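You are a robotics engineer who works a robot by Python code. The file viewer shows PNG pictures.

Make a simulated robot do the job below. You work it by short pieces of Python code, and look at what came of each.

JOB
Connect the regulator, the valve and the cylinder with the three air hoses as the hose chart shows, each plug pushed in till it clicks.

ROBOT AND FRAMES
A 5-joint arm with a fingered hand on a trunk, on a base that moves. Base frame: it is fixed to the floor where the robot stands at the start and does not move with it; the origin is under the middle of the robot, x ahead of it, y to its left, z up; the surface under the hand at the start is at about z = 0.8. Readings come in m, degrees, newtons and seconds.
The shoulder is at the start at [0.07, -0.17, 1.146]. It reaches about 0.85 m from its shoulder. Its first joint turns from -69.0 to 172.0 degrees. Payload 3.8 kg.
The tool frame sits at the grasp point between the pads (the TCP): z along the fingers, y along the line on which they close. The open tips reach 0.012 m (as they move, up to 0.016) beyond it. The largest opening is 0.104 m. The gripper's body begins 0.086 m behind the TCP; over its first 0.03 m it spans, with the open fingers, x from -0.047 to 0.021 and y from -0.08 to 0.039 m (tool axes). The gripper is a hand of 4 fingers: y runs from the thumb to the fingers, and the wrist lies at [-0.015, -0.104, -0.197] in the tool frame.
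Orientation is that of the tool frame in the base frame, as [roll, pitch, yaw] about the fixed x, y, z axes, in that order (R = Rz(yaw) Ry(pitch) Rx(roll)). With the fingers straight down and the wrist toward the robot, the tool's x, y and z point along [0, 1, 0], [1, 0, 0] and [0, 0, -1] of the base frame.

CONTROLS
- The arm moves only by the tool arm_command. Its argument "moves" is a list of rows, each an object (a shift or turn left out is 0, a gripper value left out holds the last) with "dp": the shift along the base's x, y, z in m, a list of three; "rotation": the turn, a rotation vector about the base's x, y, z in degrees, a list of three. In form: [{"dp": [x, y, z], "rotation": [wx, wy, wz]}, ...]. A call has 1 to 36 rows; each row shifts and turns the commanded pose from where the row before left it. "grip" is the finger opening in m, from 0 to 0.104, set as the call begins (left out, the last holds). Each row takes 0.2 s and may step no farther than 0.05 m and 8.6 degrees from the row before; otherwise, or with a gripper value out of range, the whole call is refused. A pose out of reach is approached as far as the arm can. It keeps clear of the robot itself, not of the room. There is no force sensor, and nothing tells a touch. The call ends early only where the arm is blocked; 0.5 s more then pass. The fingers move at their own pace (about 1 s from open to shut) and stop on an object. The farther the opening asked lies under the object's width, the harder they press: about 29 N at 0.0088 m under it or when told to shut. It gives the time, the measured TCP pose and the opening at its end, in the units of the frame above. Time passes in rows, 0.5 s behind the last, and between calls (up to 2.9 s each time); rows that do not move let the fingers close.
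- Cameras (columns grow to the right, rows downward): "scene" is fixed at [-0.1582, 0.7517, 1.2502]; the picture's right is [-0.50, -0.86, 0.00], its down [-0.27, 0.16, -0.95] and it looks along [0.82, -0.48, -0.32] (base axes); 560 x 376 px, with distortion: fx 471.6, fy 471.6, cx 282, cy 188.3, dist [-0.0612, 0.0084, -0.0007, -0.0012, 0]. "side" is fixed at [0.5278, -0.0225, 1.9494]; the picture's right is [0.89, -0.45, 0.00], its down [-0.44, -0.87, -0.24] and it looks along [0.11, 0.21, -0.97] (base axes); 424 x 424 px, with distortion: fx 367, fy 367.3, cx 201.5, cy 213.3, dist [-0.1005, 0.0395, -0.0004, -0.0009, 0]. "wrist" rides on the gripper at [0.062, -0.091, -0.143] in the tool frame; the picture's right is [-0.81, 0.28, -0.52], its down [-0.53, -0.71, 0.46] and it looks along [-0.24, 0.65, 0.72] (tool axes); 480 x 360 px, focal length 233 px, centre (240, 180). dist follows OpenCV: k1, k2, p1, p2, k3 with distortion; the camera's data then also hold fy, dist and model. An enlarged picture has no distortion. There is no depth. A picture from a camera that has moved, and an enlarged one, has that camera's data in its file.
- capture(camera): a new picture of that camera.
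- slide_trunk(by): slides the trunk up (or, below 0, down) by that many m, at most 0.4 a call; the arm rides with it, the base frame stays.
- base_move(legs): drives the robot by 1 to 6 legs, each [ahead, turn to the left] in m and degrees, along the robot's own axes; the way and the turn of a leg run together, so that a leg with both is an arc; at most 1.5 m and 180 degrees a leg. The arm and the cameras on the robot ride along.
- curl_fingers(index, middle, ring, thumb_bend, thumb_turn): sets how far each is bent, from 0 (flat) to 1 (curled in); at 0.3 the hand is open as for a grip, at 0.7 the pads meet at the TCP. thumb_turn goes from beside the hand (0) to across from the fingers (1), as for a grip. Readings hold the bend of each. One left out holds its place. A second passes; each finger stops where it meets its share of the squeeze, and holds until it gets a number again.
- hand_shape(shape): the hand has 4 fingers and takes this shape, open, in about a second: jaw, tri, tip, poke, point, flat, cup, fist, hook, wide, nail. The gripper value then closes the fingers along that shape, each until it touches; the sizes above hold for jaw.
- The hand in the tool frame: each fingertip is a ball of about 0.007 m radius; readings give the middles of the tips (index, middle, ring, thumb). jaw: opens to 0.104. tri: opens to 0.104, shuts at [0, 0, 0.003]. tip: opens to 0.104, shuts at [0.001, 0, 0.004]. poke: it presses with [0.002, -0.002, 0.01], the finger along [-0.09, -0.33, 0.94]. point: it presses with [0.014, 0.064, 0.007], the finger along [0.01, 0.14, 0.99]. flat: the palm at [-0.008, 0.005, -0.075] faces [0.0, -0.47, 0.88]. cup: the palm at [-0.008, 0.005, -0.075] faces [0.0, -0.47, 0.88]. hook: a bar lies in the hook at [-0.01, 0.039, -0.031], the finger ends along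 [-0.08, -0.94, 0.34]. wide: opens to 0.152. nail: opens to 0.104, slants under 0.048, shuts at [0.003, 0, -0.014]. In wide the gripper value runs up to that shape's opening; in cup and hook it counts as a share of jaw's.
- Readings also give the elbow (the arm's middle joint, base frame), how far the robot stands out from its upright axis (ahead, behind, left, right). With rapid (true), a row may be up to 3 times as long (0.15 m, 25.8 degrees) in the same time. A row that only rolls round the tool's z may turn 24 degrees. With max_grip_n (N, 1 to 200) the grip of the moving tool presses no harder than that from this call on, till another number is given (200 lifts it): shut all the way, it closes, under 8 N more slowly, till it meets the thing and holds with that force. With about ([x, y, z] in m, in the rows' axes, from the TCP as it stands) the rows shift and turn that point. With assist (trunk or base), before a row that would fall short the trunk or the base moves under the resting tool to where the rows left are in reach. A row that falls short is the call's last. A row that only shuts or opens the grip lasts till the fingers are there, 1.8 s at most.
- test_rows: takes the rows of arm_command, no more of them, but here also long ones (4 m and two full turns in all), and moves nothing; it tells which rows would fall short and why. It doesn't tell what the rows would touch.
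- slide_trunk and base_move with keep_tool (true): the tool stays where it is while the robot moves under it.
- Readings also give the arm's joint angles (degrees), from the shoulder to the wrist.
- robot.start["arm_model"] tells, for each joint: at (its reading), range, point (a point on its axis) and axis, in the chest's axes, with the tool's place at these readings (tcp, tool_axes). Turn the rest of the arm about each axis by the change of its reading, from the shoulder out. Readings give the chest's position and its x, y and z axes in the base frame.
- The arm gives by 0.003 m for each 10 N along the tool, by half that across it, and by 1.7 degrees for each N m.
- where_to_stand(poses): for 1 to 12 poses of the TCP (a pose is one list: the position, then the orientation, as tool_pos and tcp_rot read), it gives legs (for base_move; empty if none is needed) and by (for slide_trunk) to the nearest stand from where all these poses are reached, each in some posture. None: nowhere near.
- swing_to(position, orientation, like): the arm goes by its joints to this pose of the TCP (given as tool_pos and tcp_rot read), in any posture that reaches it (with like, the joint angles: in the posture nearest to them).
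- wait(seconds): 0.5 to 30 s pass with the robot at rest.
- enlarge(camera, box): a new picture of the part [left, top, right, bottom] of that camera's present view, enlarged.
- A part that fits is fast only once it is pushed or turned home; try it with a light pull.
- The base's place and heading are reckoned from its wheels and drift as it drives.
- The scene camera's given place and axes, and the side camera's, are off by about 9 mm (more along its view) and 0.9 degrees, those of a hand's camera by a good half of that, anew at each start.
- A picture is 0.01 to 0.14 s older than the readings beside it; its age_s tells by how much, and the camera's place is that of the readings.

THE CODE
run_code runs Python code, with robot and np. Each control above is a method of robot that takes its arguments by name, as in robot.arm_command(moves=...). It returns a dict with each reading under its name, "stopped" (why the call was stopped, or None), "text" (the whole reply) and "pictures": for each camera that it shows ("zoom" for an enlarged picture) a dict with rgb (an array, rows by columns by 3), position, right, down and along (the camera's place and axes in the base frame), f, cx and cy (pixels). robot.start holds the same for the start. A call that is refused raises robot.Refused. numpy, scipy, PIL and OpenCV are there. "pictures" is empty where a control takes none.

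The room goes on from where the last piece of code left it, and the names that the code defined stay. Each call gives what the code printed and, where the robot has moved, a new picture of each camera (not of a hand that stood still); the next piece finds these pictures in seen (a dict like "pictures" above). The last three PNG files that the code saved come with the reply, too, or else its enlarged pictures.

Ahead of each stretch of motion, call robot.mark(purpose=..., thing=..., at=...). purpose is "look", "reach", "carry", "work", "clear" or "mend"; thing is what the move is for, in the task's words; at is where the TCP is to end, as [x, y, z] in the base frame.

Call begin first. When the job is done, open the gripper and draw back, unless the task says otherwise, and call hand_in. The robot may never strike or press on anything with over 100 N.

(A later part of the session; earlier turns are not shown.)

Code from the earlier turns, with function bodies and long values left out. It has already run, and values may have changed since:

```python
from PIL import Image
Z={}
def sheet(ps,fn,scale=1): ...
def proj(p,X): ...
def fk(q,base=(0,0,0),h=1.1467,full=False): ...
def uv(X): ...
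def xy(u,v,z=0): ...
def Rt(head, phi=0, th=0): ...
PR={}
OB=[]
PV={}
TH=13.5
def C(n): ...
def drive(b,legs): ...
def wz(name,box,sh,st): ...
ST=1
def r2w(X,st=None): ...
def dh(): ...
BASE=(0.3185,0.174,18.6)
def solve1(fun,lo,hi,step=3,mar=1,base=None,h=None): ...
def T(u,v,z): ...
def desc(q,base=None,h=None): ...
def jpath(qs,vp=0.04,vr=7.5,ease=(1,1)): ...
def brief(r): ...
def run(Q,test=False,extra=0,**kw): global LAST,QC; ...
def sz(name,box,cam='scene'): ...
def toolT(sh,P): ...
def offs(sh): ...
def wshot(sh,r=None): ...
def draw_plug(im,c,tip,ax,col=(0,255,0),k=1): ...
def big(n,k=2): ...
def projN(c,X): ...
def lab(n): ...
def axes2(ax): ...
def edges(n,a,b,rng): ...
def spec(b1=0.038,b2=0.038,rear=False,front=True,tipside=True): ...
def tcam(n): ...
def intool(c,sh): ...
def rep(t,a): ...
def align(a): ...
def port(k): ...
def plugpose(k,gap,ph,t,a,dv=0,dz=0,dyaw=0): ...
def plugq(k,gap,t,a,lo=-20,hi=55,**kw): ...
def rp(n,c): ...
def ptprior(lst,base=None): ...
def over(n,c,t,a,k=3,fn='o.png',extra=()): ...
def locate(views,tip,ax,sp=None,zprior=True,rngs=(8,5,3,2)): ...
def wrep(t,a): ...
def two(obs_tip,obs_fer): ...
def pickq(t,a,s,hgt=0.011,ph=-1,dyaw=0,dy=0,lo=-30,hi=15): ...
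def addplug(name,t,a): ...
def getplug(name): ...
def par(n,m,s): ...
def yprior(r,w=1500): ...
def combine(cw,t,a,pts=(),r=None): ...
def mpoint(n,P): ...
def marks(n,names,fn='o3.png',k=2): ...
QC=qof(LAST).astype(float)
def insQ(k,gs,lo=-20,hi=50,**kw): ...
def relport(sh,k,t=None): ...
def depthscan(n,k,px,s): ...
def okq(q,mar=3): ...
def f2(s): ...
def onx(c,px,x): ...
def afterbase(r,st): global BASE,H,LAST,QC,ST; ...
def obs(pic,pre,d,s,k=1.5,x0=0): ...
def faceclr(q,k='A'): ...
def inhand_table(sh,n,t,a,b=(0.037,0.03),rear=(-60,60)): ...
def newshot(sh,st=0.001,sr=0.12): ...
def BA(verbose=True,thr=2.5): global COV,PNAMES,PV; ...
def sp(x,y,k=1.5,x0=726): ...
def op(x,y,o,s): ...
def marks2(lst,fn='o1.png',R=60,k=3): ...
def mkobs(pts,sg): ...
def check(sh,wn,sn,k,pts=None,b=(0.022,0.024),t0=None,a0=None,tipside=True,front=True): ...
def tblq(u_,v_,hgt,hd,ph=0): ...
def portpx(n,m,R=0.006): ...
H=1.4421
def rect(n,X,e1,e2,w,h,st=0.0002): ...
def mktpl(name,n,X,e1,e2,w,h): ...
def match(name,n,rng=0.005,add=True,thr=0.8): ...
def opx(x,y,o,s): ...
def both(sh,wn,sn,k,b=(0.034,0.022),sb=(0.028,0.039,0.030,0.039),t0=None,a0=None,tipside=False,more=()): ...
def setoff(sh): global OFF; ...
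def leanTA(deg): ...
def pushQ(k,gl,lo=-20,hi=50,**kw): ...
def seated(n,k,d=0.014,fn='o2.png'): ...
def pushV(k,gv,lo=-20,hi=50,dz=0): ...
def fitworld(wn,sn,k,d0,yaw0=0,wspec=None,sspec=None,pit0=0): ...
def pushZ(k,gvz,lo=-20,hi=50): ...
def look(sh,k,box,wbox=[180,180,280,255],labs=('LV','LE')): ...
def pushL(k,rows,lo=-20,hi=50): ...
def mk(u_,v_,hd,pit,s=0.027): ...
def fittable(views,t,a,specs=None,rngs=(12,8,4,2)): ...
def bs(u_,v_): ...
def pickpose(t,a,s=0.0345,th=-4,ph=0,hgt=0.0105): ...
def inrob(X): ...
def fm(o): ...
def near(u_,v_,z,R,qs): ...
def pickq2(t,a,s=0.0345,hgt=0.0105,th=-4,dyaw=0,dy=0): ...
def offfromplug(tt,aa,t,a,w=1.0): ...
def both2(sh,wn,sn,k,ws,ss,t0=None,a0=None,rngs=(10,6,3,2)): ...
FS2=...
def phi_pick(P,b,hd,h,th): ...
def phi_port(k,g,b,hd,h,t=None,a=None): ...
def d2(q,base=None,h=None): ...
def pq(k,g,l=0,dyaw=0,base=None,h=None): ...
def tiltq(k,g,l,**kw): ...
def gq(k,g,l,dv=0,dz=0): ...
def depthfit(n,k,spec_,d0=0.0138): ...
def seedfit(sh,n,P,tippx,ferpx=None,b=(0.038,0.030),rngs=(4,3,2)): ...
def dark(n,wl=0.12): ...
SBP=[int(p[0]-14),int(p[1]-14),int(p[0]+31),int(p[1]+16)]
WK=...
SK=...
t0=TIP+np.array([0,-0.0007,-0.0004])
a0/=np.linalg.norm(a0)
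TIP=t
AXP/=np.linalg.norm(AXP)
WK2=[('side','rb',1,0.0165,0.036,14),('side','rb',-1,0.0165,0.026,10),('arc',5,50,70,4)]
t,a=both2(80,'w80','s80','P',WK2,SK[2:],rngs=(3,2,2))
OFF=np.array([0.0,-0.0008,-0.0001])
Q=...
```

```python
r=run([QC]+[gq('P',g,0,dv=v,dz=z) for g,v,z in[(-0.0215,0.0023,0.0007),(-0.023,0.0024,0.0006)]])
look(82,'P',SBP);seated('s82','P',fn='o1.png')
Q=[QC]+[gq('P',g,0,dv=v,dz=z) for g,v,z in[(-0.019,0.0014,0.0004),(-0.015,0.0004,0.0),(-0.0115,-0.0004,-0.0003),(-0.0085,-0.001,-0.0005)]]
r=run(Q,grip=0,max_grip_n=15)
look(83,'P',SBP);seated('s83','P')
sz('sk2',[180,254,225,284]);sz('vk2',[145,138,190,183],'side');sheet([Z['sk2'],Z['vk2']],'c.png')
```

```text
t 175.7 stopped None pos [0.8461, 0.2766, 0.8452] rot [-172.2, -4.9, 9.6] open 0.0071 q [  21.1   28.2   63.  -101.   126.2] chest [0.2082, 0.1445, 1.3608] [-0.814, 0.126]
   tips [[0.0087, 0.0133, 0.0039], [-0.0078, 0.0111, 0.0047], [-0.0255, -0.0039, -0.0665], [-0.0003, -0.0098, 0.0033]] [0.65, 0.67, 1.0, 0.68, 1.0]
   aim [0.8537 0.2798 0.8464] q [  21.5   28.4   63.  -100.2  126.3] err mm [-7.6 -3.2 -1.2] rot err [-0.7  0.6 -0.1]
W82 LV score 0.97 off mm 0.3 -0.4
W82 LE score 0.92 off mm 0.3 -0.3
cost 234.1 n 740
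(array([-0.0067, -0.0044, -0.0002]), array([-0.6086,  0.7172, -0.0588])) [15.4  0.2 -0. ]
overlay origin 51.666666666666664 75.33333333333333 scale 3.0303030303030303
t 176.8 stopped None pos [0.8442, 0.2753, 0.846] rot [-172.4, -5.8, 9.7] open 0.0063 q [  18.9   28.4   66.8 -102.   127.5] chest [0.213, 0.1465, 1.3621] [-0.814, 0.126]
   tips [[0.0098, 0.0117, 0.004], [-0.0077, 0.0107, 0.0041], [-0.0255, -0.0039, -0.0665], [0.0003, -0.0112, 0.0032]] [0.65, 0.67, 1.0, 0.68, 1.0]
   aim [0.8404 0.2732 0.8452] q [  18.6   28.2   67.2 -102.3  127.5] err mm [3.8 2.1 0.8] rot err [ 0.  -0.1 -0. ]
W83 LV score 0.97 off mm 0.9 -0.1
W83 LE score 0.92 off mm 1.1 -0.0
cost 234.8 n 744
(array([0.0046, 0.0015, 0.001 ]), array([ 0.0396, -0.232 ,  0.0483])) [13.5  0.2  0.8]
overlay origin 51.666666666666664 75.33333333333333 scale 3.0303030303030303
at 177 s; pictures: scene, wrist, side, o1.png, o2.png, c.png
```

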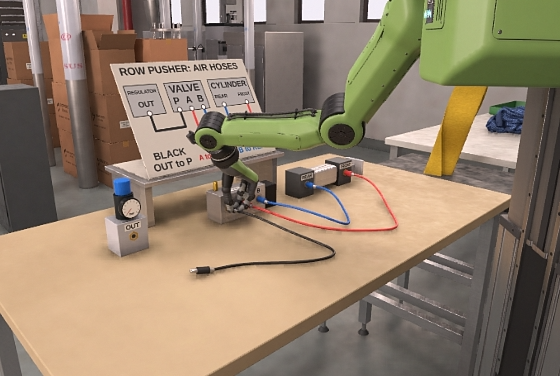

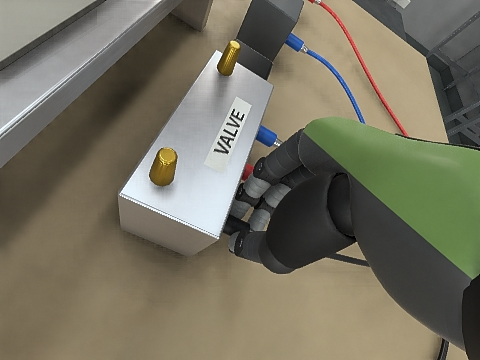

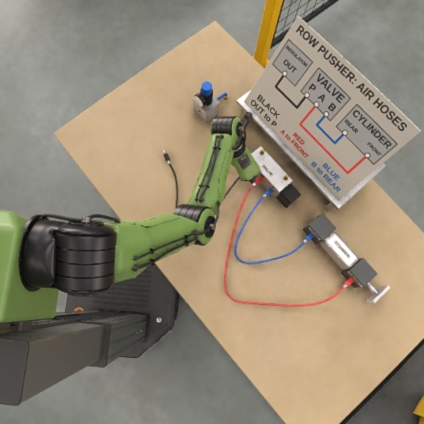

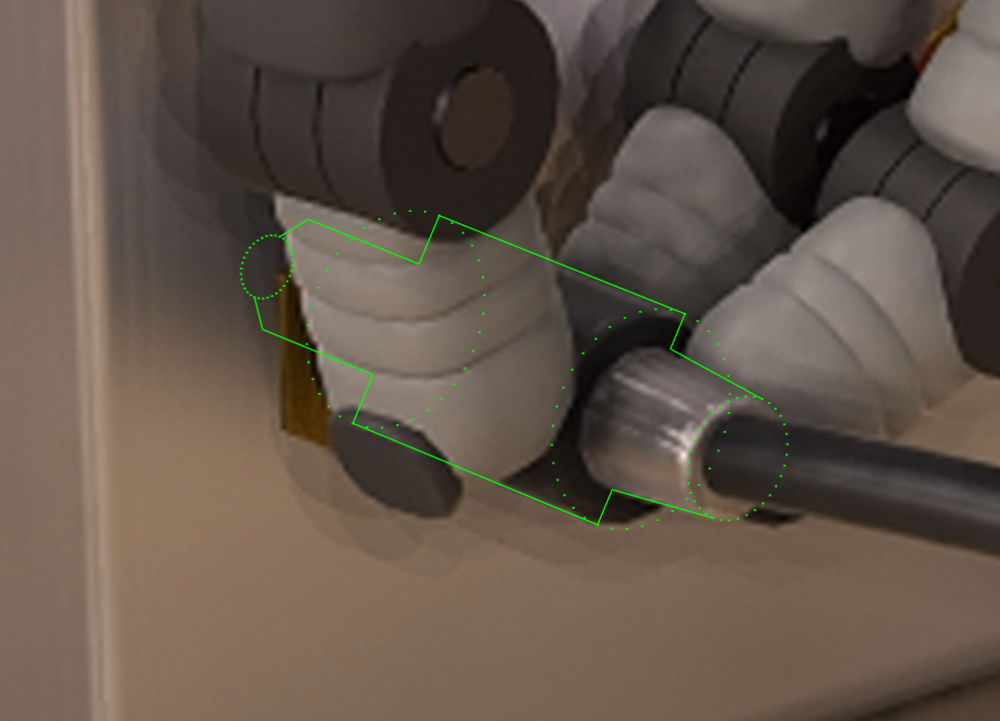

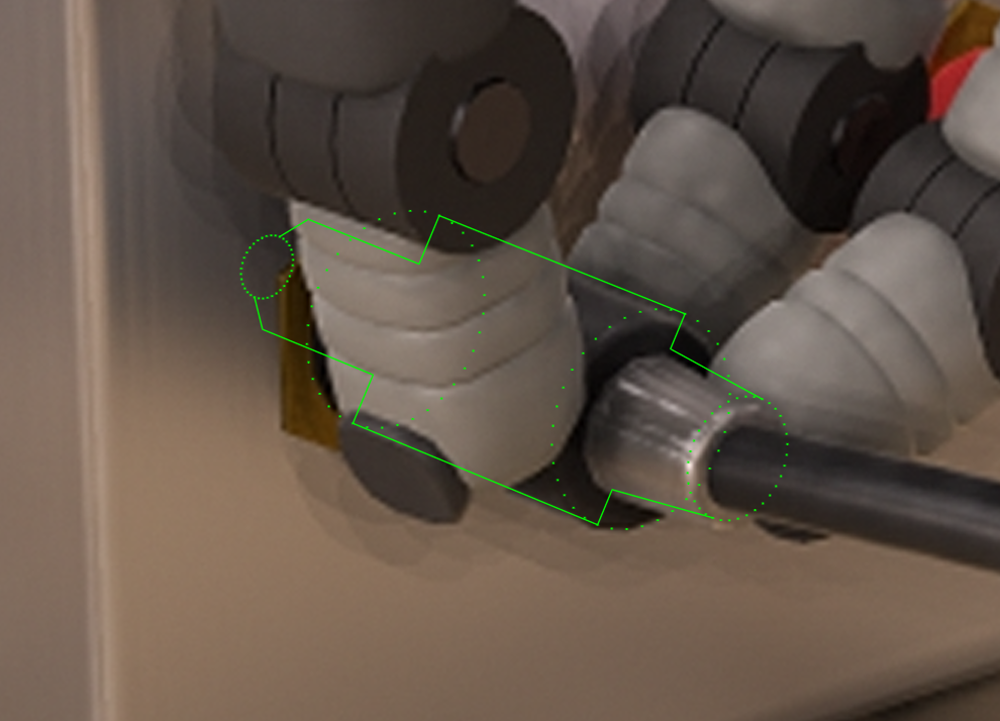

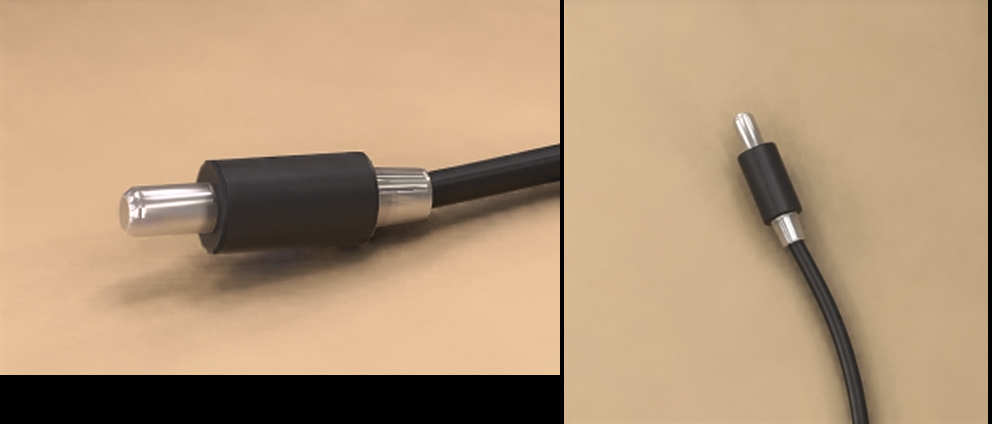

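```python
t,a=two([('sk2',(125,212)),('vk2',(742-564,115))],[('sk2',(428,187)),('vk2',(793-564,240))])
K2=fittable(['sk2','vk2'],t,a,specs=[FS2,FS2+[('arc',3,-60,60,8)]],rngs=(4,3,2))
print(uv(r2w(np.r_[BASE[:2],0])),BASE[2]+dh()-TH)
TO=np.array([0.035,-0.001,0.0085]);AO=np.array([0.99,-0.04,0.12]);AO/=np.linalg.norm(AO)
for b in[(0.24,0.10),(0.24,0.17),(0.24,0.24),(0.2,0.17),(0.2,0.24),(0.28,0.17),(0.28,0.22)]:
    for hd in(55,62,70,78):
        print(b,hd,'pick',phi_pick(K2,bs(*b),hd,H,-8),'OUT',phi_port('OUT',0.01,bs(*b),hd,H,TO,AO),phi_port('OUT',-0.025,bs(*b),hd,H,TO,AO))
```

```text
len 0.049575446187455345 miss [0.0001 0.0001] [0.0007 0.0007]
tip uvz [0.7346 0.3124 0.8138] head 72.3 pitch 7.6
median res px 0.46
tip uvz [0.7341 0.3124 0.8141] head 73.5 pitch 9.9
body centre [0.7265 0.287  0.8094] height 0.0083
[0.2412 0.1008 0.    ] 45.42611997799957
(0.24, 0.1) 55 pick [(17.5, [-2, 17, 97, -82, 78])] OUT [(21.6, [35, 17, 50, -94, 139])] [(22.6, [43, 19, 34, -85, 136])]
(0.24, 0.1) 62 pick [(13.2, [-9, 23, 100, -81, 88])] OUT [(14.1, [34, 23, 48, -98, 142])] [(16.0, [41, 25, 33, -89, 138])]
(0.24, 0.1) 70 pick [(8.8, [-18, 31, 104, -80, 101])] OUT [(5.3, [33, 29, 42, -101, 143])] [(8.6, [40, 31, 28, -90, 140])]
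(0.24, 0.1) 78 pick [(4.7, [-27, 37, 106, -79, 115])] OUT [(-3.0, [33, 34, 32, -101, 144])] []
(0.24, 0.17) 55 pick [(12.3, [-14, 24, 104, -78, 83])] OUT [(15.0, [27, 22, 59, -101, 138])] [(15.8, [34, 23, 47, -94, 135])]
(0.24, 0.17) 62 pick [(9.2, [-21, 30, 107, -76, 95])] OUT [(6.9, [26, 27, 56, -104, 140])] [(8.5, [32, 28, 45, -97, 137])]
(0.24, 0.17) 70 pick [(6.2, [-31, 38, 109, -75, 110])] OUT [(-2.7, [24, 32, 50, -107, 142])] [(-0.1, [30, 34, 38, -99, 139])]
(0.24, 0.17) 78 pick [(3.8, [-41, 44, 110, -73, 125])] OUT [(-12.0, [24, 36, 40, -108, 144])] [(-7.8, [30, 39, 28, -98, 140])]
(0.24, 0.24) 55 pick [(8.2, [-26, 32, 109, -72, 92])] OUT [(8.1, [21, 26, 65, -105, 136])] [(9.1, [27, 28, 55, -99, 133])]
(0.24, 0.24) 62 pick [(6.7, [-34, 39, 110, -69, 106])] OUT [(-0.4, [18, 31, 62, -109, 139])] [(1.2, [24, 32, 51, -102, 136])]
(0.24, 0.24) 70 pick [(5.7, [-45, 46, 111, -67, 122])] OUT [(-10.5, [16, 35, 55, -111, 142])] [(-8.0, [22, 37, 45, -103, 138])]
(0.24, 0.24) 78 pick [(5.8, [-56, 51, 111, -63, 139])] OUT [] []
(0.2, 0.17) 55 pick [(9.5, [-10, 26, 99, -75, 83])] OUT [(16.0, [35, 23, 45, -93, 134])] [(18.8, [45, 25, 26, -81, 131])]
(0.2, 0.17) 62 pick [(6.2, [-18, 33, 102, -74, 95])] OUT [(8.8, [33, 29, 43, -96, 137])] [(12.4, [42, 31, 25, -84, 133])]
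(0.2, 0.17) 70 pick [(3.0, [-28, 40, 104, -72, 110])] OUT [(0.4, [31, 34, 37, -97, 139])] []
(0.2, 0.17) 78 pick [(0.3, [-39, 46, 105, -71, 126])] OUT [(-6.9, [31, 39, 27, -96, 140])] []
(0.2, 0.24) 55 pick [(5.3, [-22, 34, 104, -69, 91])] OUT [(9.3, [28, 28, 53, -98, 133])] [(11.6, [36, 29, 39, -90, 130])]
(0.2, 0.24) 62 pick [(3.5, [-31, 41, 105, -67, 106])] OUT [(1.5, [25, 33, 50, -101, 136])] [(4.6, [33, 34, 36, -92, 132])]
(0.2, 0.24) 70 pick [(2.3, [-42, 48, 106, -65, 123])] OUT [(-7.5, [23, 37, 43, -102, 138])] [(-3.1, [31, 39, 29, -92, 134])]
(0.2, 0.24) 78 pick [(2.1, [-54, 54, 106, -62, 139])] OUT [] []
(0.28, 0.17) 55 pick [(15.5, [-17, 21, 109, -80, 83])] OUT [(15.1, [21, 20, 71, -106, 141])] [(15.0, [27, 21, 61, -102, 138])]
(0.28, 0.17) 62 pick [(12.5, [-24, 27, 111, -79, 95])] OUT [(6.4, [20, 25, 68, -111, 144])] [(6.8, [25, 26, 58, -105, 141])]
(0.28, 0.17) 70 pick [(9.8, [-33, 34, 113, -77, 110])] OUT [] [(-2.9, [23, 32, 52, -108, 143])]
(0.28, 0.17) 78 pick [(7.6, [-42, 40, 114, -75, 125])] OUT [] []
(0.28, 0.22) 55 pick [(12.4, [-25, 27, 113, -76, 89])] OUT [(10.0, [17, 23, 75, -109, 140])] [(10.0, [22, 25, 65, -105, 137])]
(0.28, 0.22) 62 pick [(10.6, [-33, 33, 114, -73, 102])] OUT [] [(1.6, [20, 29, 62, -108, 140])]
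(0.28, 0.22) 70 pick [(9.2, [-43, 40, 115, -71, 118])] OUT [] [(-8.5, [18, 34, 55, -111, 142])]
(0.28, 0.22) 78 pick [(8.8, [-53, 46, 115, -67, 134])] OUT [] []
at 177 s; pictures: fit.png
```

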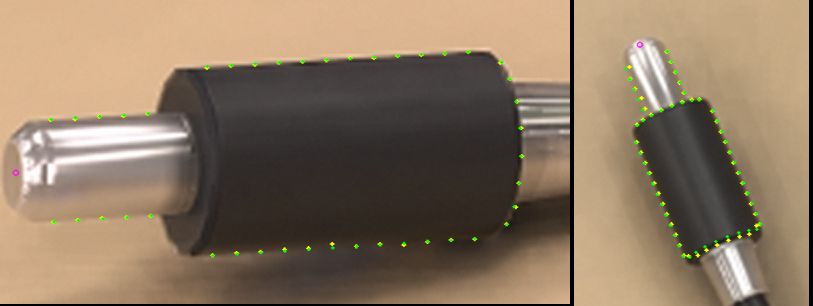

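```python
for hd in(82,86,90,94,98): print(hd,phi_pick(K2,BASE[:2],hd,H,-8),phi_pick(K2,BASE[:2],hd,H,-6))
for hp in(88,):
  e=drive(BASE,[[0,hp-45.4]])
  for legs in([[0.06,-24]],[[0.08,-26]],[[0.10,-28]]):
    e2=drive(e,legs);hd=e2[2]+dh()-TH;print(legs,uv(r2w(np.r_[e2[:2],0])).round(3),round(hd,1),phi_port('OUT',0.03,e2[:2],hd,H,TO,AO),phi_port('OUT',-0.025,e2[:2],hd,H,TO,AO),phi_port('OUT',-0.025,e2[:2],hd,H,TO,np.array([0.998,-0.06,0.0])))
pc,Rc=fk(QC,BASE,H)
q1=near(0.876,0.079,0.868,Rc,QC)
q2=solve1(lambda ph:(T(0.785,-0.01,0.885),Rt(22+TH-dh(),ph,-7)),-20,30)[0][1]
Q=[QC,QC]+list(jpath([QC,q1,q2],vp=0.04,vr=7))
for q in Q: print(desc(q))
for f in(0.33,0.66,1): print(desc(q2,drive(BASE,[[0,43*f]])))
```

```text
82 [(2.9, [-32, 40, 106, -79, 122])] [(2.2, [-30, 39, 106, -82, 119])]
86 [(1.1, [-37, 42, 107, -79, 129])] [(0.2, [-35, 42, 106, -82, 126])]
90 [(-0.8, [-41, 44, 107, -79, 135])] [(-1.9, [-39, 43, 107, -82, 133])]
94 [(-2.6, [-45, 46, 107, -79, 141])] [(-3.9, [-44, 45, 106, -82, 139])]
98 [(-4.3, [-49, 46, 106, -80, 147])] [(-5.9, [-48, 45, 106, -83, 144])]
[[0.06, -24]] [0.256 0.159 0.   ] 64.0 [(5.0, [21, 26, 64, -110, 144])] [(6.6, [30, 28, 48, -100, 139])] [(5.1, [38, 29, 34, -99, 134])]
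[[0.08, -26]] [0.262 0.177 0.   ] 62.0 [(5.5, [19, 25, 69, -111, 144])] [(6.6, [27, 28, 53, -102, 139])] [(4.5, [35, 28, 41, -103, 134])]
[[0.1, -28]] [0.268 0.196 0.   ] 60.0 [(6.2, [16, 24, 73, -112, 143])] [(6.8, [25, 27, 58, -104, 139])] [(4.4, [32, 27, 47, -105, 133])]
q [  18.6   28.2   67.2 -102.3  127.5] uvz [0.882  0.0784 0.8452] head -3.6 th -5.7 phi 7.6
q [  18.6   28.2   67.2 -102.3  127.5] uvz [0.882  0.0784 0.8452] head -3.6 th -5.7 phi 7.6
q [  18.6   28.2   67.2 -102.3  127.5] uvz [0.882  0.0784 0.8452] head -3.6 th -5.7 phi 7.6
q [  18.2   28.5   70.  -105.4  127.5] uvz [0.8781 0.0785 0.8564] head -3.8 th -5.4 phi 6.9
q [  16.6   29.4   75.9 -107.7  127.5] uvz [0.8787 0.0811 0.8755] head -2.4 th -7.5 phi 7.2
q [  12.    31.1   84.8 -107.6  126.9] uvz [0.8767 0.0777 0.8927] head 1.9 th -11.4 phi 7.4
q [   5.2   33.3   93.2 -107.5  125.7] uvz [0.8592 0.06   0.8978] head 7.6 th -12.9 phi 5.2
q [  -1.9   35.4   99.6 -107.2  124.3] uvz [0.8351 0.0368 0.8949] head 13.2 th -12.1 phi 2.2
q [  -8.4   37.2  104.3 -106.9  122.9] uvz [0.8107 0.0138 0.8901] head 17.9 th -10.0 phi -0.6
q [ -12.7   38.4  107.1 -106.6  122. ] uvz [ 0.7936 -0.0023  0.8867] head 20.9 th -8.1 phi -2.3
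q [ -14.8   39.   108.4 -106.5  121.5] uvz [ 0.785  -0.0103  0.8851] head 22.4 th -7.0 phi -3.1
q [ -14.8   39.   108.4 -106.5  121.5] uvz [0.7956 0.1264 0.8851] head 36.6 th -7.0 phi -3.1
q [ -14.8   39.   108.4 -106.5  121.5] uvz [0.7724 0.2615 0.8851] head 50.8 th -7.0 phi -3.1
q [ -14.8   39.   108.4 -106.5  121.5] uvz [0.7146 0.3904 0.8851] head 65.4 th -7.0 phi -3.1
at 177 s; pictures: none, as the robot has not moved
```

```python
q1=near(0.872,0.079,0.866,Rc,QC)
q2=solve1(lambda ph:(T(0.765,-0.02,0.882),Rt(22+TH-dh(),ph,-7)),-20,30)[0][1]
Q=[QC,QC]+list(jpath([QC,q1,q2],vp=0.04,vr=7))
P_=np.array([uv(r2w(fk(q,BASE,H)[0])) for q in Q]);print(P_.round(3),desc(q2));assert P_[:,0].max()<0.883 and P_[4:,2].min()>0.865 and min(faceclr(Q[5],'P'))>5
robot.mark(purpose='clear',thing='black hose plug in valve port P',at=[float(v) for v in r2w(fk(q2,BASE,H)[0])])
r=run(Q,grip=0.023,max_grip_n=12)
sz('s84',SBP);seated('s84','P')
G=K2[0]-K2[1]*0.0345
robot.mark(purpose='reach',thing='second black hose plug',at=[float(G[0]),float(G[1]),0.812])
r=robot.base_move(legs=[[0,42]]);afterbase(r,9);PR['st9_a']=(PR['st9_a'][0]+1.2,2.0)+tuple(PR['st9_a'][2:]);PV['st9_a']=PR['st9_a'][0];print(desc(QC))
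wshot(84);marks('W84',['reg:OUT','reg:bfl','reg:bfr','reg:tfl','reg:tfr','val:bfl','val:tfl'],k=2)
```

```text
[[ 0.882  0.078  0.845]
 [ 0.882  0.078  0.845]
 [ 0.882  0.078  0.845]
 [ 0.876  0.079  0.856]
 [ 0.873  0.081  0.873]
 [ 0.864  0.075  0.887]
 [ 0.841  0.054  0.891]
 [ 0.816  0.03   0.889]
 [ 0.791  0.005  0.886]
 [ 0.774 -0.012  0.883]
 [ 0.765 -0.02   0.882]] q [ -18.9   39.4  111.5 -106.5  124.1] uvz [ 0.765  -0.0203  0.8821] head 22.4 th -7.0 phi -3.4
t 179.9 stopped None pos [0.7478, 0.1493, 0.8821] rot [176.5, -7.0, 36.0] open 0.024 q [ -19.3   39.6  111.7 -106.5  124.3] chest [0.2122, 0.1465, 1.3626] [-0.814, 0.126]
   tips [[0.0088, 0.0189, 0.004], [-0.0093, 0.0189, 0.0044], [-0.0252, -0.0078, -0.0553], [-0.0003, -0.0205, 0.0031]] [0.61, 0.61, 0.95, 0.61, 1.0]
   aim [0.7494 0.1501 0.8821] q [ -18.9   39.4  111.5 -106.5  124.1] err mm [-1.6 -0.8  0. ] rot err [-0.1 -0.1  0.2]
overlay origin 51.666666666666664 75.33333333333333 scale 3.0303030303030303
t 182.3 stopped None pos [0.621, 0.4958, 0.8831] rot [176.6, -7.0, 76.0] open 0.024 q [ -19.    39.5  111.5 -106.4  124.2] chest [0.2123, 0.1464, 1.3626] [-0.814, 0.126]
   tips [[0.0088, 0.0189, 0.004], [-0.0093, 0.0189, 0.0044], [-0.0252, -0.0078, -0.0553], [-0.0003, -0.0205, 0.0031]] [0.61, 0.61, 0.95, 0.61, 1.0]
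[0.2089, 0.1477, 99.1] [[-0.1576, 0.9875, 0.0003], [-0.9875, -0.1576, 0.0003], [0.0004, -0.0002, 1.0]]
BASE (0.2123, 0.1464, 99.06764638016392) 1.3626 FK-read [-0.0682  0.9582  1.18  ]
q [ -19.    39.5  111.5 -106.4  124.2] uvz [0.7149 0.3566 0.8843] head 63.9 th -7.1 phi -3.4
reg:OUT [216.  108.5]
reg:bfl [183.4 123.3]
reg:bfr [227.3 133.2]
reg:tfl [199.8  77.8]
reg:tfr [249.5  94. ]
val:bfl [321.9 154.7]
val:tfl [351.2 127.2]
at 182 s; pictures: scene, wrist, side, o2.png, o3.png
```

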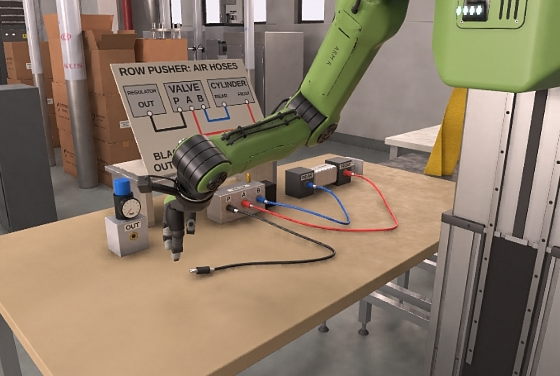

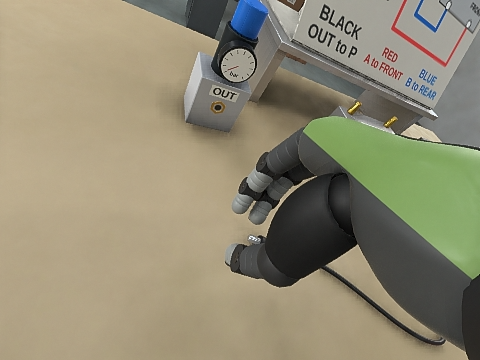

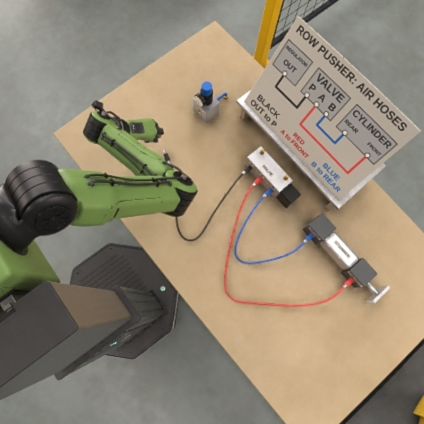

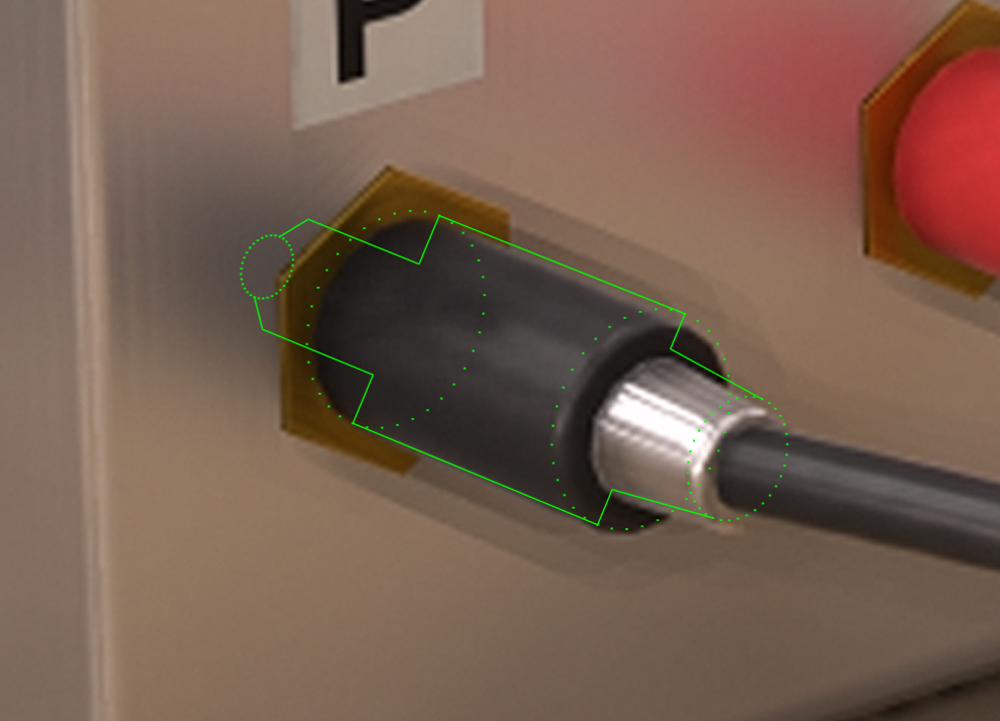

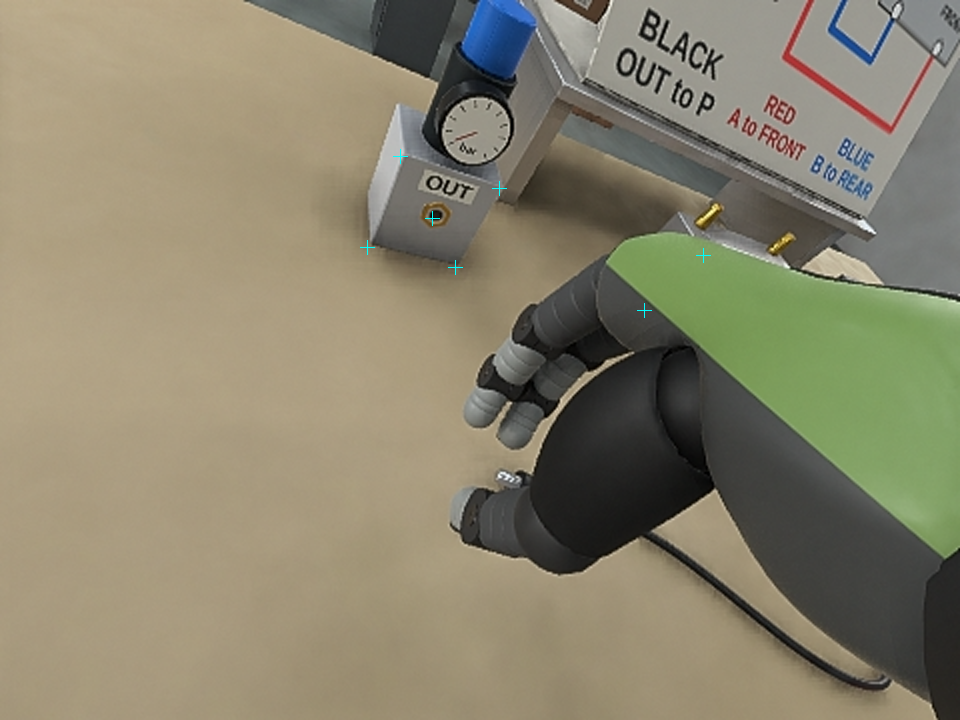

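```python
wz('w84o',[165,40,285,140],84,ST)
n0=len(OB);obs('W84','',{'reg:OUT':(436,214)},0.5,k=2);BA();del OB[n0:]
OB.append(('w84o','reg:OUT',portpx('w84o','reg:OUT'),0.6));BA()
marks('w84o',['reg:OUT','reg:bfl','reg:bfr','reg:tfl','reg:tfr','reg:tbl','reg:bbl'],k=2)
sz('sk3',[180,254,225,284]);over('sk3',C('sk3'),*K2,fn='o2.png')
wz('w84k',[235,222,283,258],84,ST);im=big('w84k',2);draw_plug(im,C('w84k'),*K2,k=2);Image.fromarray(im).save('o1.png')
```

```text
cost 235.1 n 746
w84o reg:OUT score 4.58 offset mm -0.6 -1.0 r 4.6 [214.4 242.9]
cost 234.9 n 746
reg:OUT [214.4 242.9]
reg:bfl [ 98.1 295.5]
reg:bfr [254.3 331.7]
reg:tfl [157.7 132.9]
reg:tfr [334.1 191.3]
reg:tbl [144.9  42.8]
reg:bbl [ 92.3 204. ]
overlay origin 15.333333333333334 83.66666666666667 scale 1.9292604501607717
at 182 s; pictures: o3.png, o2.png, o1.png
```

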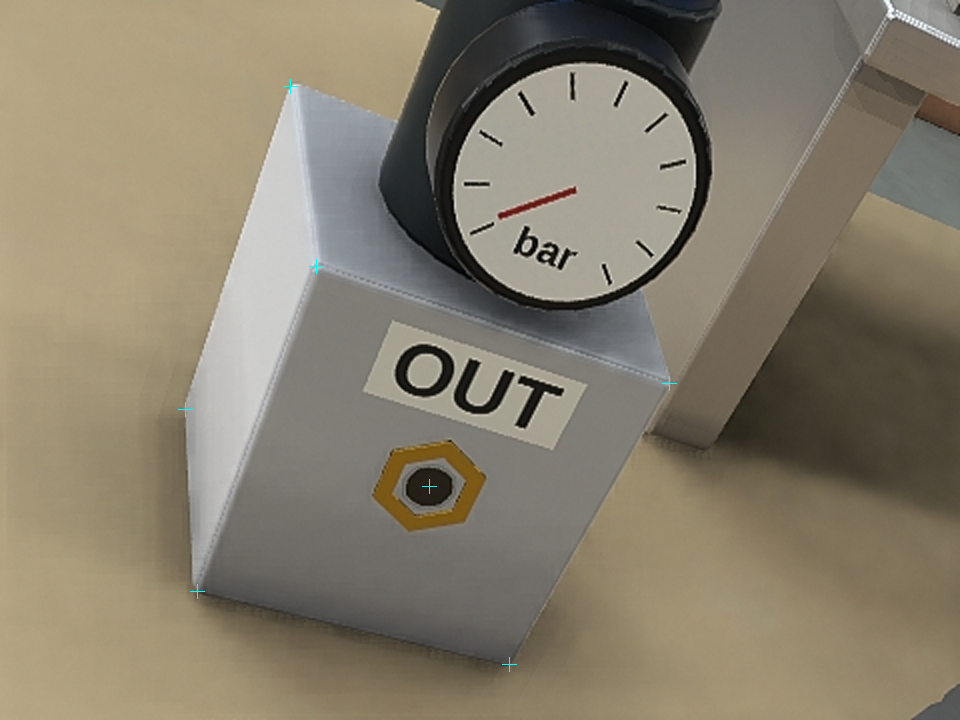

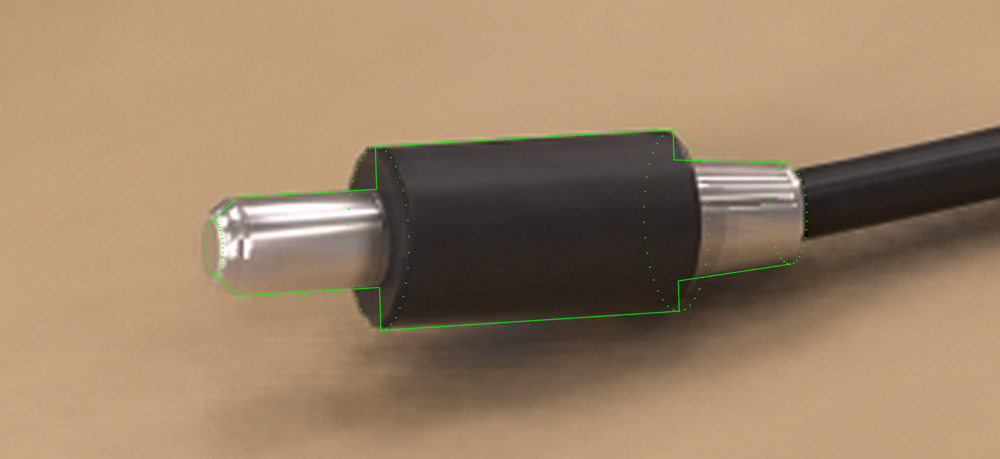

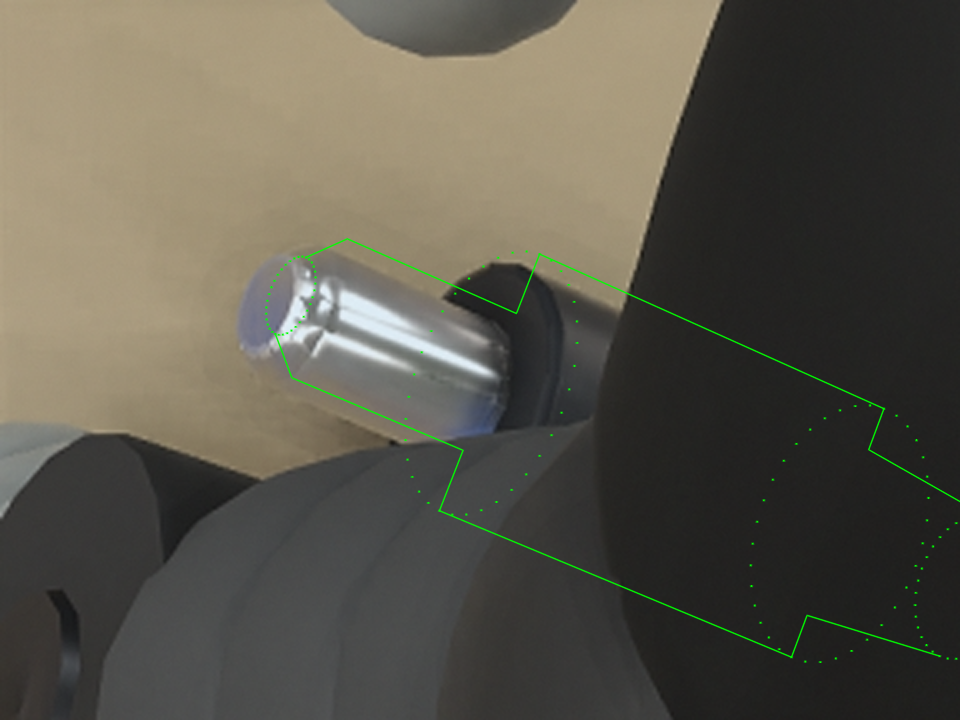

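```python
obs('w84o','reg:',dict(bfl=(197,594),bfr=(510,666),tfl=(316,264),tfr=(671,382),tbl=(293,83),bbl=(186,408)),1.0,k=2);BA();print(offs(84),BASE[2]+dh()-TH)
OFF=np.array([0,-0.0008,0.0])
print(desc(pickq2(*K2,th=-8.5)))
qh=pickq2(*K2,hgt=0.031,th=-8.5);qm=pickq2(*K2,s=0.018,hgt=0.052,th=-8,dyaw=-2)
Q=jpath([QC,qm,qh],vp=0.04,vr=8)
P_=np.array([uv(r2w(fk(q,BASE,H)[0])) for q in Q]);print(P_.round(3));assert P_[:,2].min()>0.83 and P_[:,0].max()<0.76
r=run(Q)
wshot(85)
p=np.array([proj(C('W85'),K2[0]-K2[1]*s) for s in(0,0.05)]);c=p.mean(0);wz('w85',[int(c[0]-50),int(c[1]-37),int(c[0]+50),int(c[1]+38)],85,ST)
im=big('w85',2);draw_plug(im,C('w85'),*K2,k=2);Image.fromarray(im).save('o1.png')
```

```text
cost 237.9 n 758
(array([-0.0006, -0.0011, -0.0019]), array([-0.035 , -0.0043, -0.1296])) 87.34601128583495
q [-37.7  42.8 106.3 -78.5 130.8] uvz [0.7249 0.2805 0.8117] head 73.4 th -8.5 phi 0.8
[[0.712 0.358 0.884]
 [0.718 0.348 0.882]
 [0.728 0.328 0.876]
 [0.732 0.301 0.859]
 [0.727 0.287 0.842]
 [0.725 0.281 0.832]]
t 184.3 stopped None pos [0.6468, 0.424, 0.8315] rot [179.0, -8.3, 84.9] open 0.024 q [-38.6  44.6 110.5 -83.4 132.1] chest [0.2122, 0.1467, 1.3626] [-0.814, 0.126]
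   tips [[0.0088, 0.0189, 0.004], [-0.0093, 0.0189, 0.0044], [-0.0252, -0.0078, -0.0553], [-0.0003, -0.0205, 0.0031]] [0.61, 0.61, 0.95, 0.61, 1.0]
   aim [0.6489 0.4232 0.8322] q [-39.1  45.1 110.5 -82.7 132.5] err mm [-2.1  0.8 -0.7] rot err [-0.2  0.1 -0.5]
at 184 s; pictures: scene, wrist, side, o1.png
```

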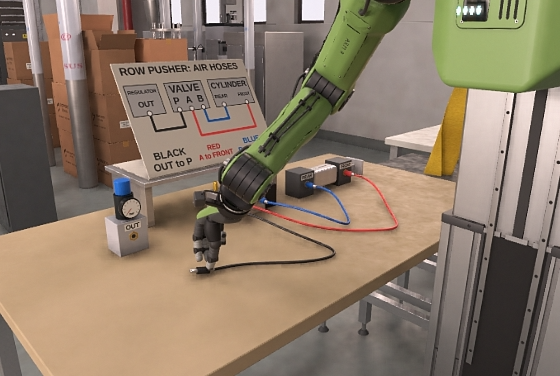

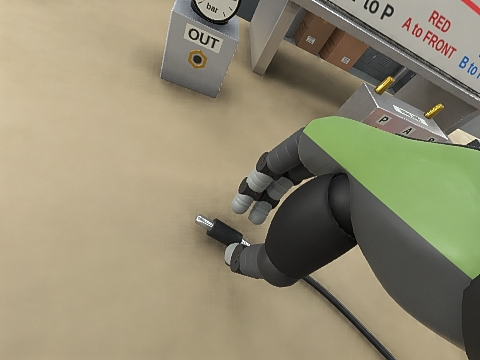

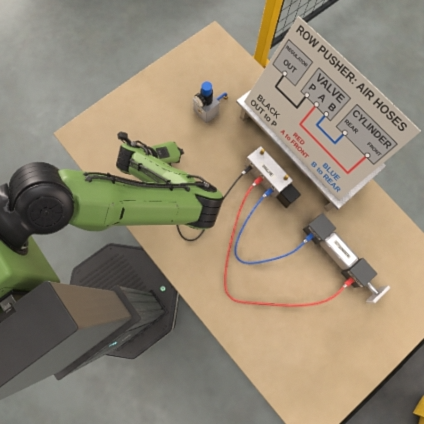

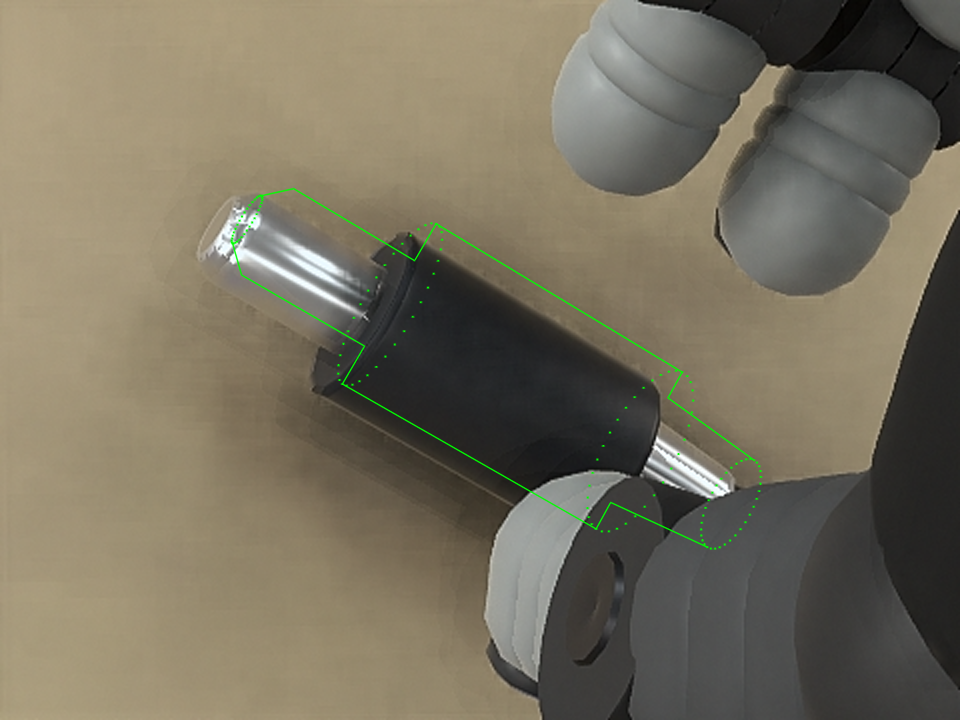

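```python
wz('w85o',[150,10,250,110],85,ST);OB.append(('w85o','reg:OUT',portpx('w85o','reg:OUT'),0.6));BA();print(offs(85))
tt,aa=seedfit(85,'w85',K2,(217/2,229/2),b=(0.038,0.030),rngs=(3,2,2));d=offfromplug(tt,aa,*K2);print(d*1000)
```

```text
w85o reg:OUT score 4.50 offset mm 1.4 -0.8 r 4.4 [230.4 178.2]
cost 238.9 n 760
(array([-0.0029, -0.0005, -0.0015]), array([-0.1598,  0.0245, -0.4667]))
median res px 0.57
tip in tool mm [32.74  0.81 21.74] axis [ 0.9996  0.003  -0.0275] yaw 0.2 pitch(z) -1.6 at x=0: [ 0.    0.71 22.64]
TCP height 0.02967665621796467
[-2.207  -1.6946 -1.4701]
at 184 s; pictures: fit.png
```

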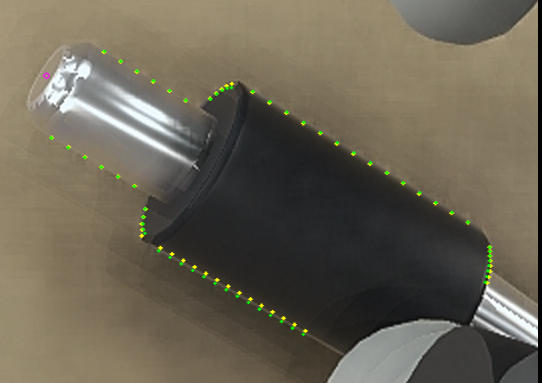

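```python
OFF=np.array([-0.0020,-0.0014,-0.0008])
qg=pickq2(*K2,s=0.0350,hgt=0.0100,th=-8.5);print(desc(qg))
r=run(jpath([QC,qg],vp=0.008,vr=5,ease=(0,1)))
wshot(86);wz('w86',[180,180,280,255],86,ST);sz('s86',[176,246,232,284])
wz('w86o',[150,0,250,100],86,ST);OB.append(('w86o','reg:OUT',portpx('w86o','reg:OUT'),0.6));BA();print(offs(86))
im=big('w86',2);draw_plug(im,C('w86'),*K2,k=2);Image.fromarray(im).save('o1.png');sheet([Z['s86']],'c.png',1.6)
p_,R_=toolT(86,PV);rep(R_.T@(K2[0]-p_),R_.T@K2[1]);print(p_[2]-PV['z0'])
```

```text
q [-37.6  43.  106.2 -78.5 130.8] uvz [0.7268 0.2802 0.812 ] head 73.4 th -8.5 phi 0.7
t 185.5 stopped None pos [0.649, 0.4251, 0.8128] rot [-179.6, -8.4, 85.1] open 0.0244 q [-37.3  43.  106.5 -79.2 130.5] chest [0.2113, 0.1462, 1.3614] [-0.814, 0.126]
   tips [[0.0088, 0.0189, 0.004], [-0.0082, 0.0192, 0.0026], [-0.0252, -0.0078, -0.0553], [-0.0003, -0.0205, 0.0031]] [0.61, 0.61, 0.95, 0.6, 1.0]
   aim [0.6502 0.4239 0.812 ] q [-37.6  43.  106.2 -78.5 130.8] err mm [-1.2  1.2  0.8] rot err [-0.1 -0.3 -0.1]
w86o reg:OUT score 4.68 offset mm 1.0 1.2 r 4.4 [257.2 151.3]
cost 240.3 n 762
(array([-0.0016,  0.0003,  0.0013]), array([-0.2064, -0.2372,  0.0124]))
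tip in tool mm [32.97 -0.18  4.04] axis [ 0.9996 -0.0013 -0.0283] yaw -0.1 pitch(z) -1.6 at x=0: [ 0.   -0.14  4.97]
0.012199276207679022
at 186 s; pictures: scene, wrist, side, o1.png, c.png
```

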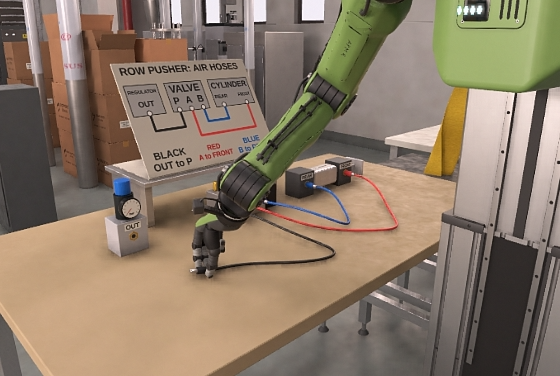

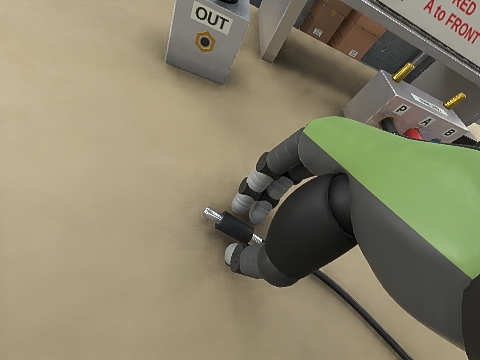

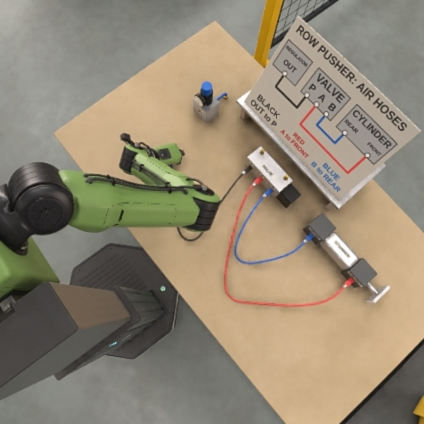

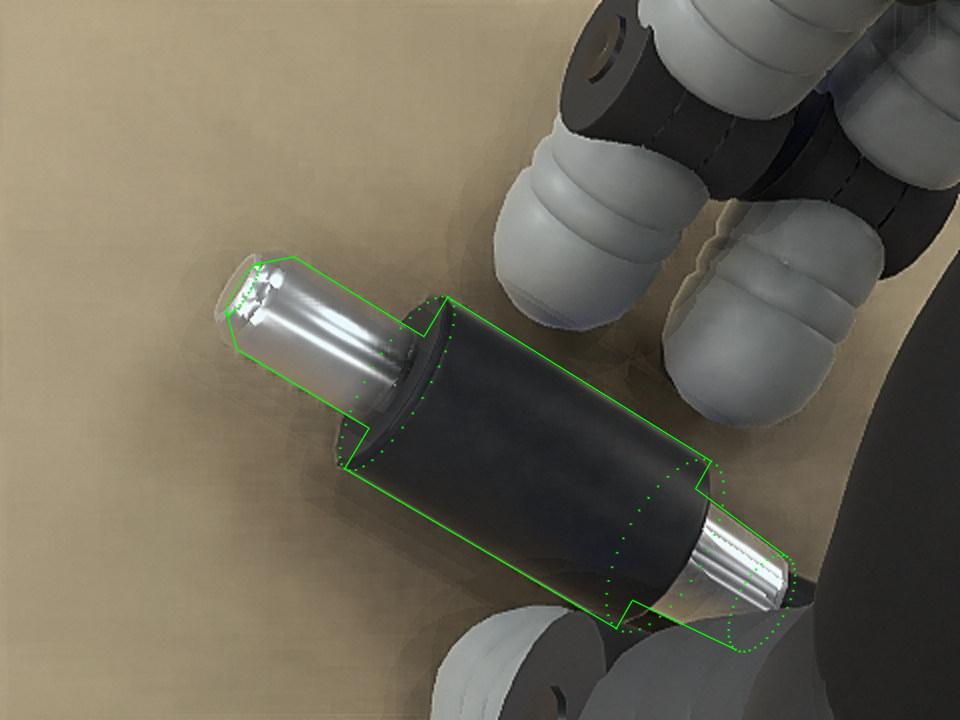

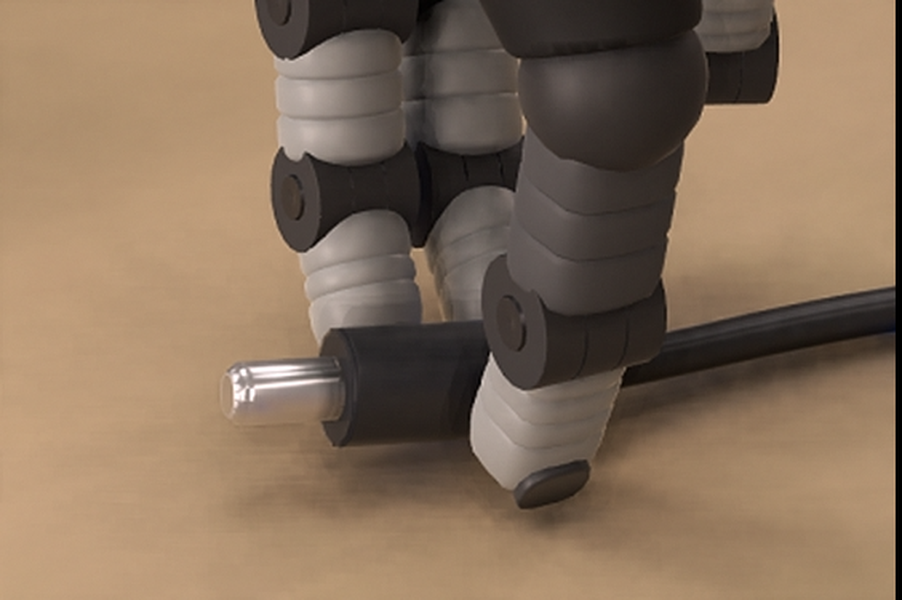

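```python
qg=pickq2(*K2,s=0.0368,hgt=0.0096,th=-8.5)
r=run([QC,qg])
r=robot.arm_command(moves=[dict(dp=[0,0,0])],grip=0,max_grip_n=12);LAST=r;brief(r)
wshot(87);wz('w87',[180,180,280,255],87,ST);sz('s87',[176,246,232,284])
wz('w87o',[150,0,250,100],87,ST);OB.append(('w87o','reg:OUT',portpx('w87o','reg:OUT'),0.6));BA()
t0=np.array([0.035,-0.0005,0.006]);a0=np.array([0.998,-0.02,0.05]);a0/=np.linalg.norm(a0)
over('w87',tcam('w87'),t0,a0,k=2,fn='o1.png');over('s87',intool(C('s87'),87),t0,a0,fn='o2.png')
```

```text
t 186.2 stopped None pos [0.6497, 0.4244, 0.8119] rot [-179.6, -8.4, 85.2] open 0.0242 q [-37.6  43.1 106.6 -79.1 130.7] chest [0.2113, 0.1462, 1.3613] [-0.814, 0.126]
   tips [[0.0088, 0.0189, 0.004], [-0.0072, 0.0184, 0.0027], [-0.0252, -0.0078, -0.0553], [-0.0003, -0.0205, 0.0031]] [0.61, 0.62, 0.95, 0.6, 1.0]
   aim [0.6505 0.4225 0.8116] q [-37.8  43.  106.2 -78.3 131. ] err mm [-0.8  1.9  0.3] rot err [-0.1 -0.3  0. ]
t 187.3 stopped None pos [0.6482, 0.4236, 0.8118] rot [-179.3, -8.4, 85.2] open 0.0109 q [-37.7  43.  106.5 -78.8 130.7] chest [0.2115, 0.1462, 1.3612] [-0.814, 0.126]
   tips [[0.0083, 0.0112, 0.0046], [-0.0088, 0.0099, 0.0022], [-0.024, -0.0066, -0.0571], [-0.0005, -0.0144, 0.0029]] [0.67, 0.69, 0.96, 0.65, 1.0]
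w87o reg:OUT score 4.77 offset mm -0.6 -1.8 r 4.4 [254.  144.8]
cost 242.7 n 764
overlay origin 0.0 26.0 scale 2.0833333333333335
overlay origin 52.666666666666664 138.66666666666666 scale 2.44299674267101
at 187 s; pictures: scene, wrist, side, o1.png, o2.png
```

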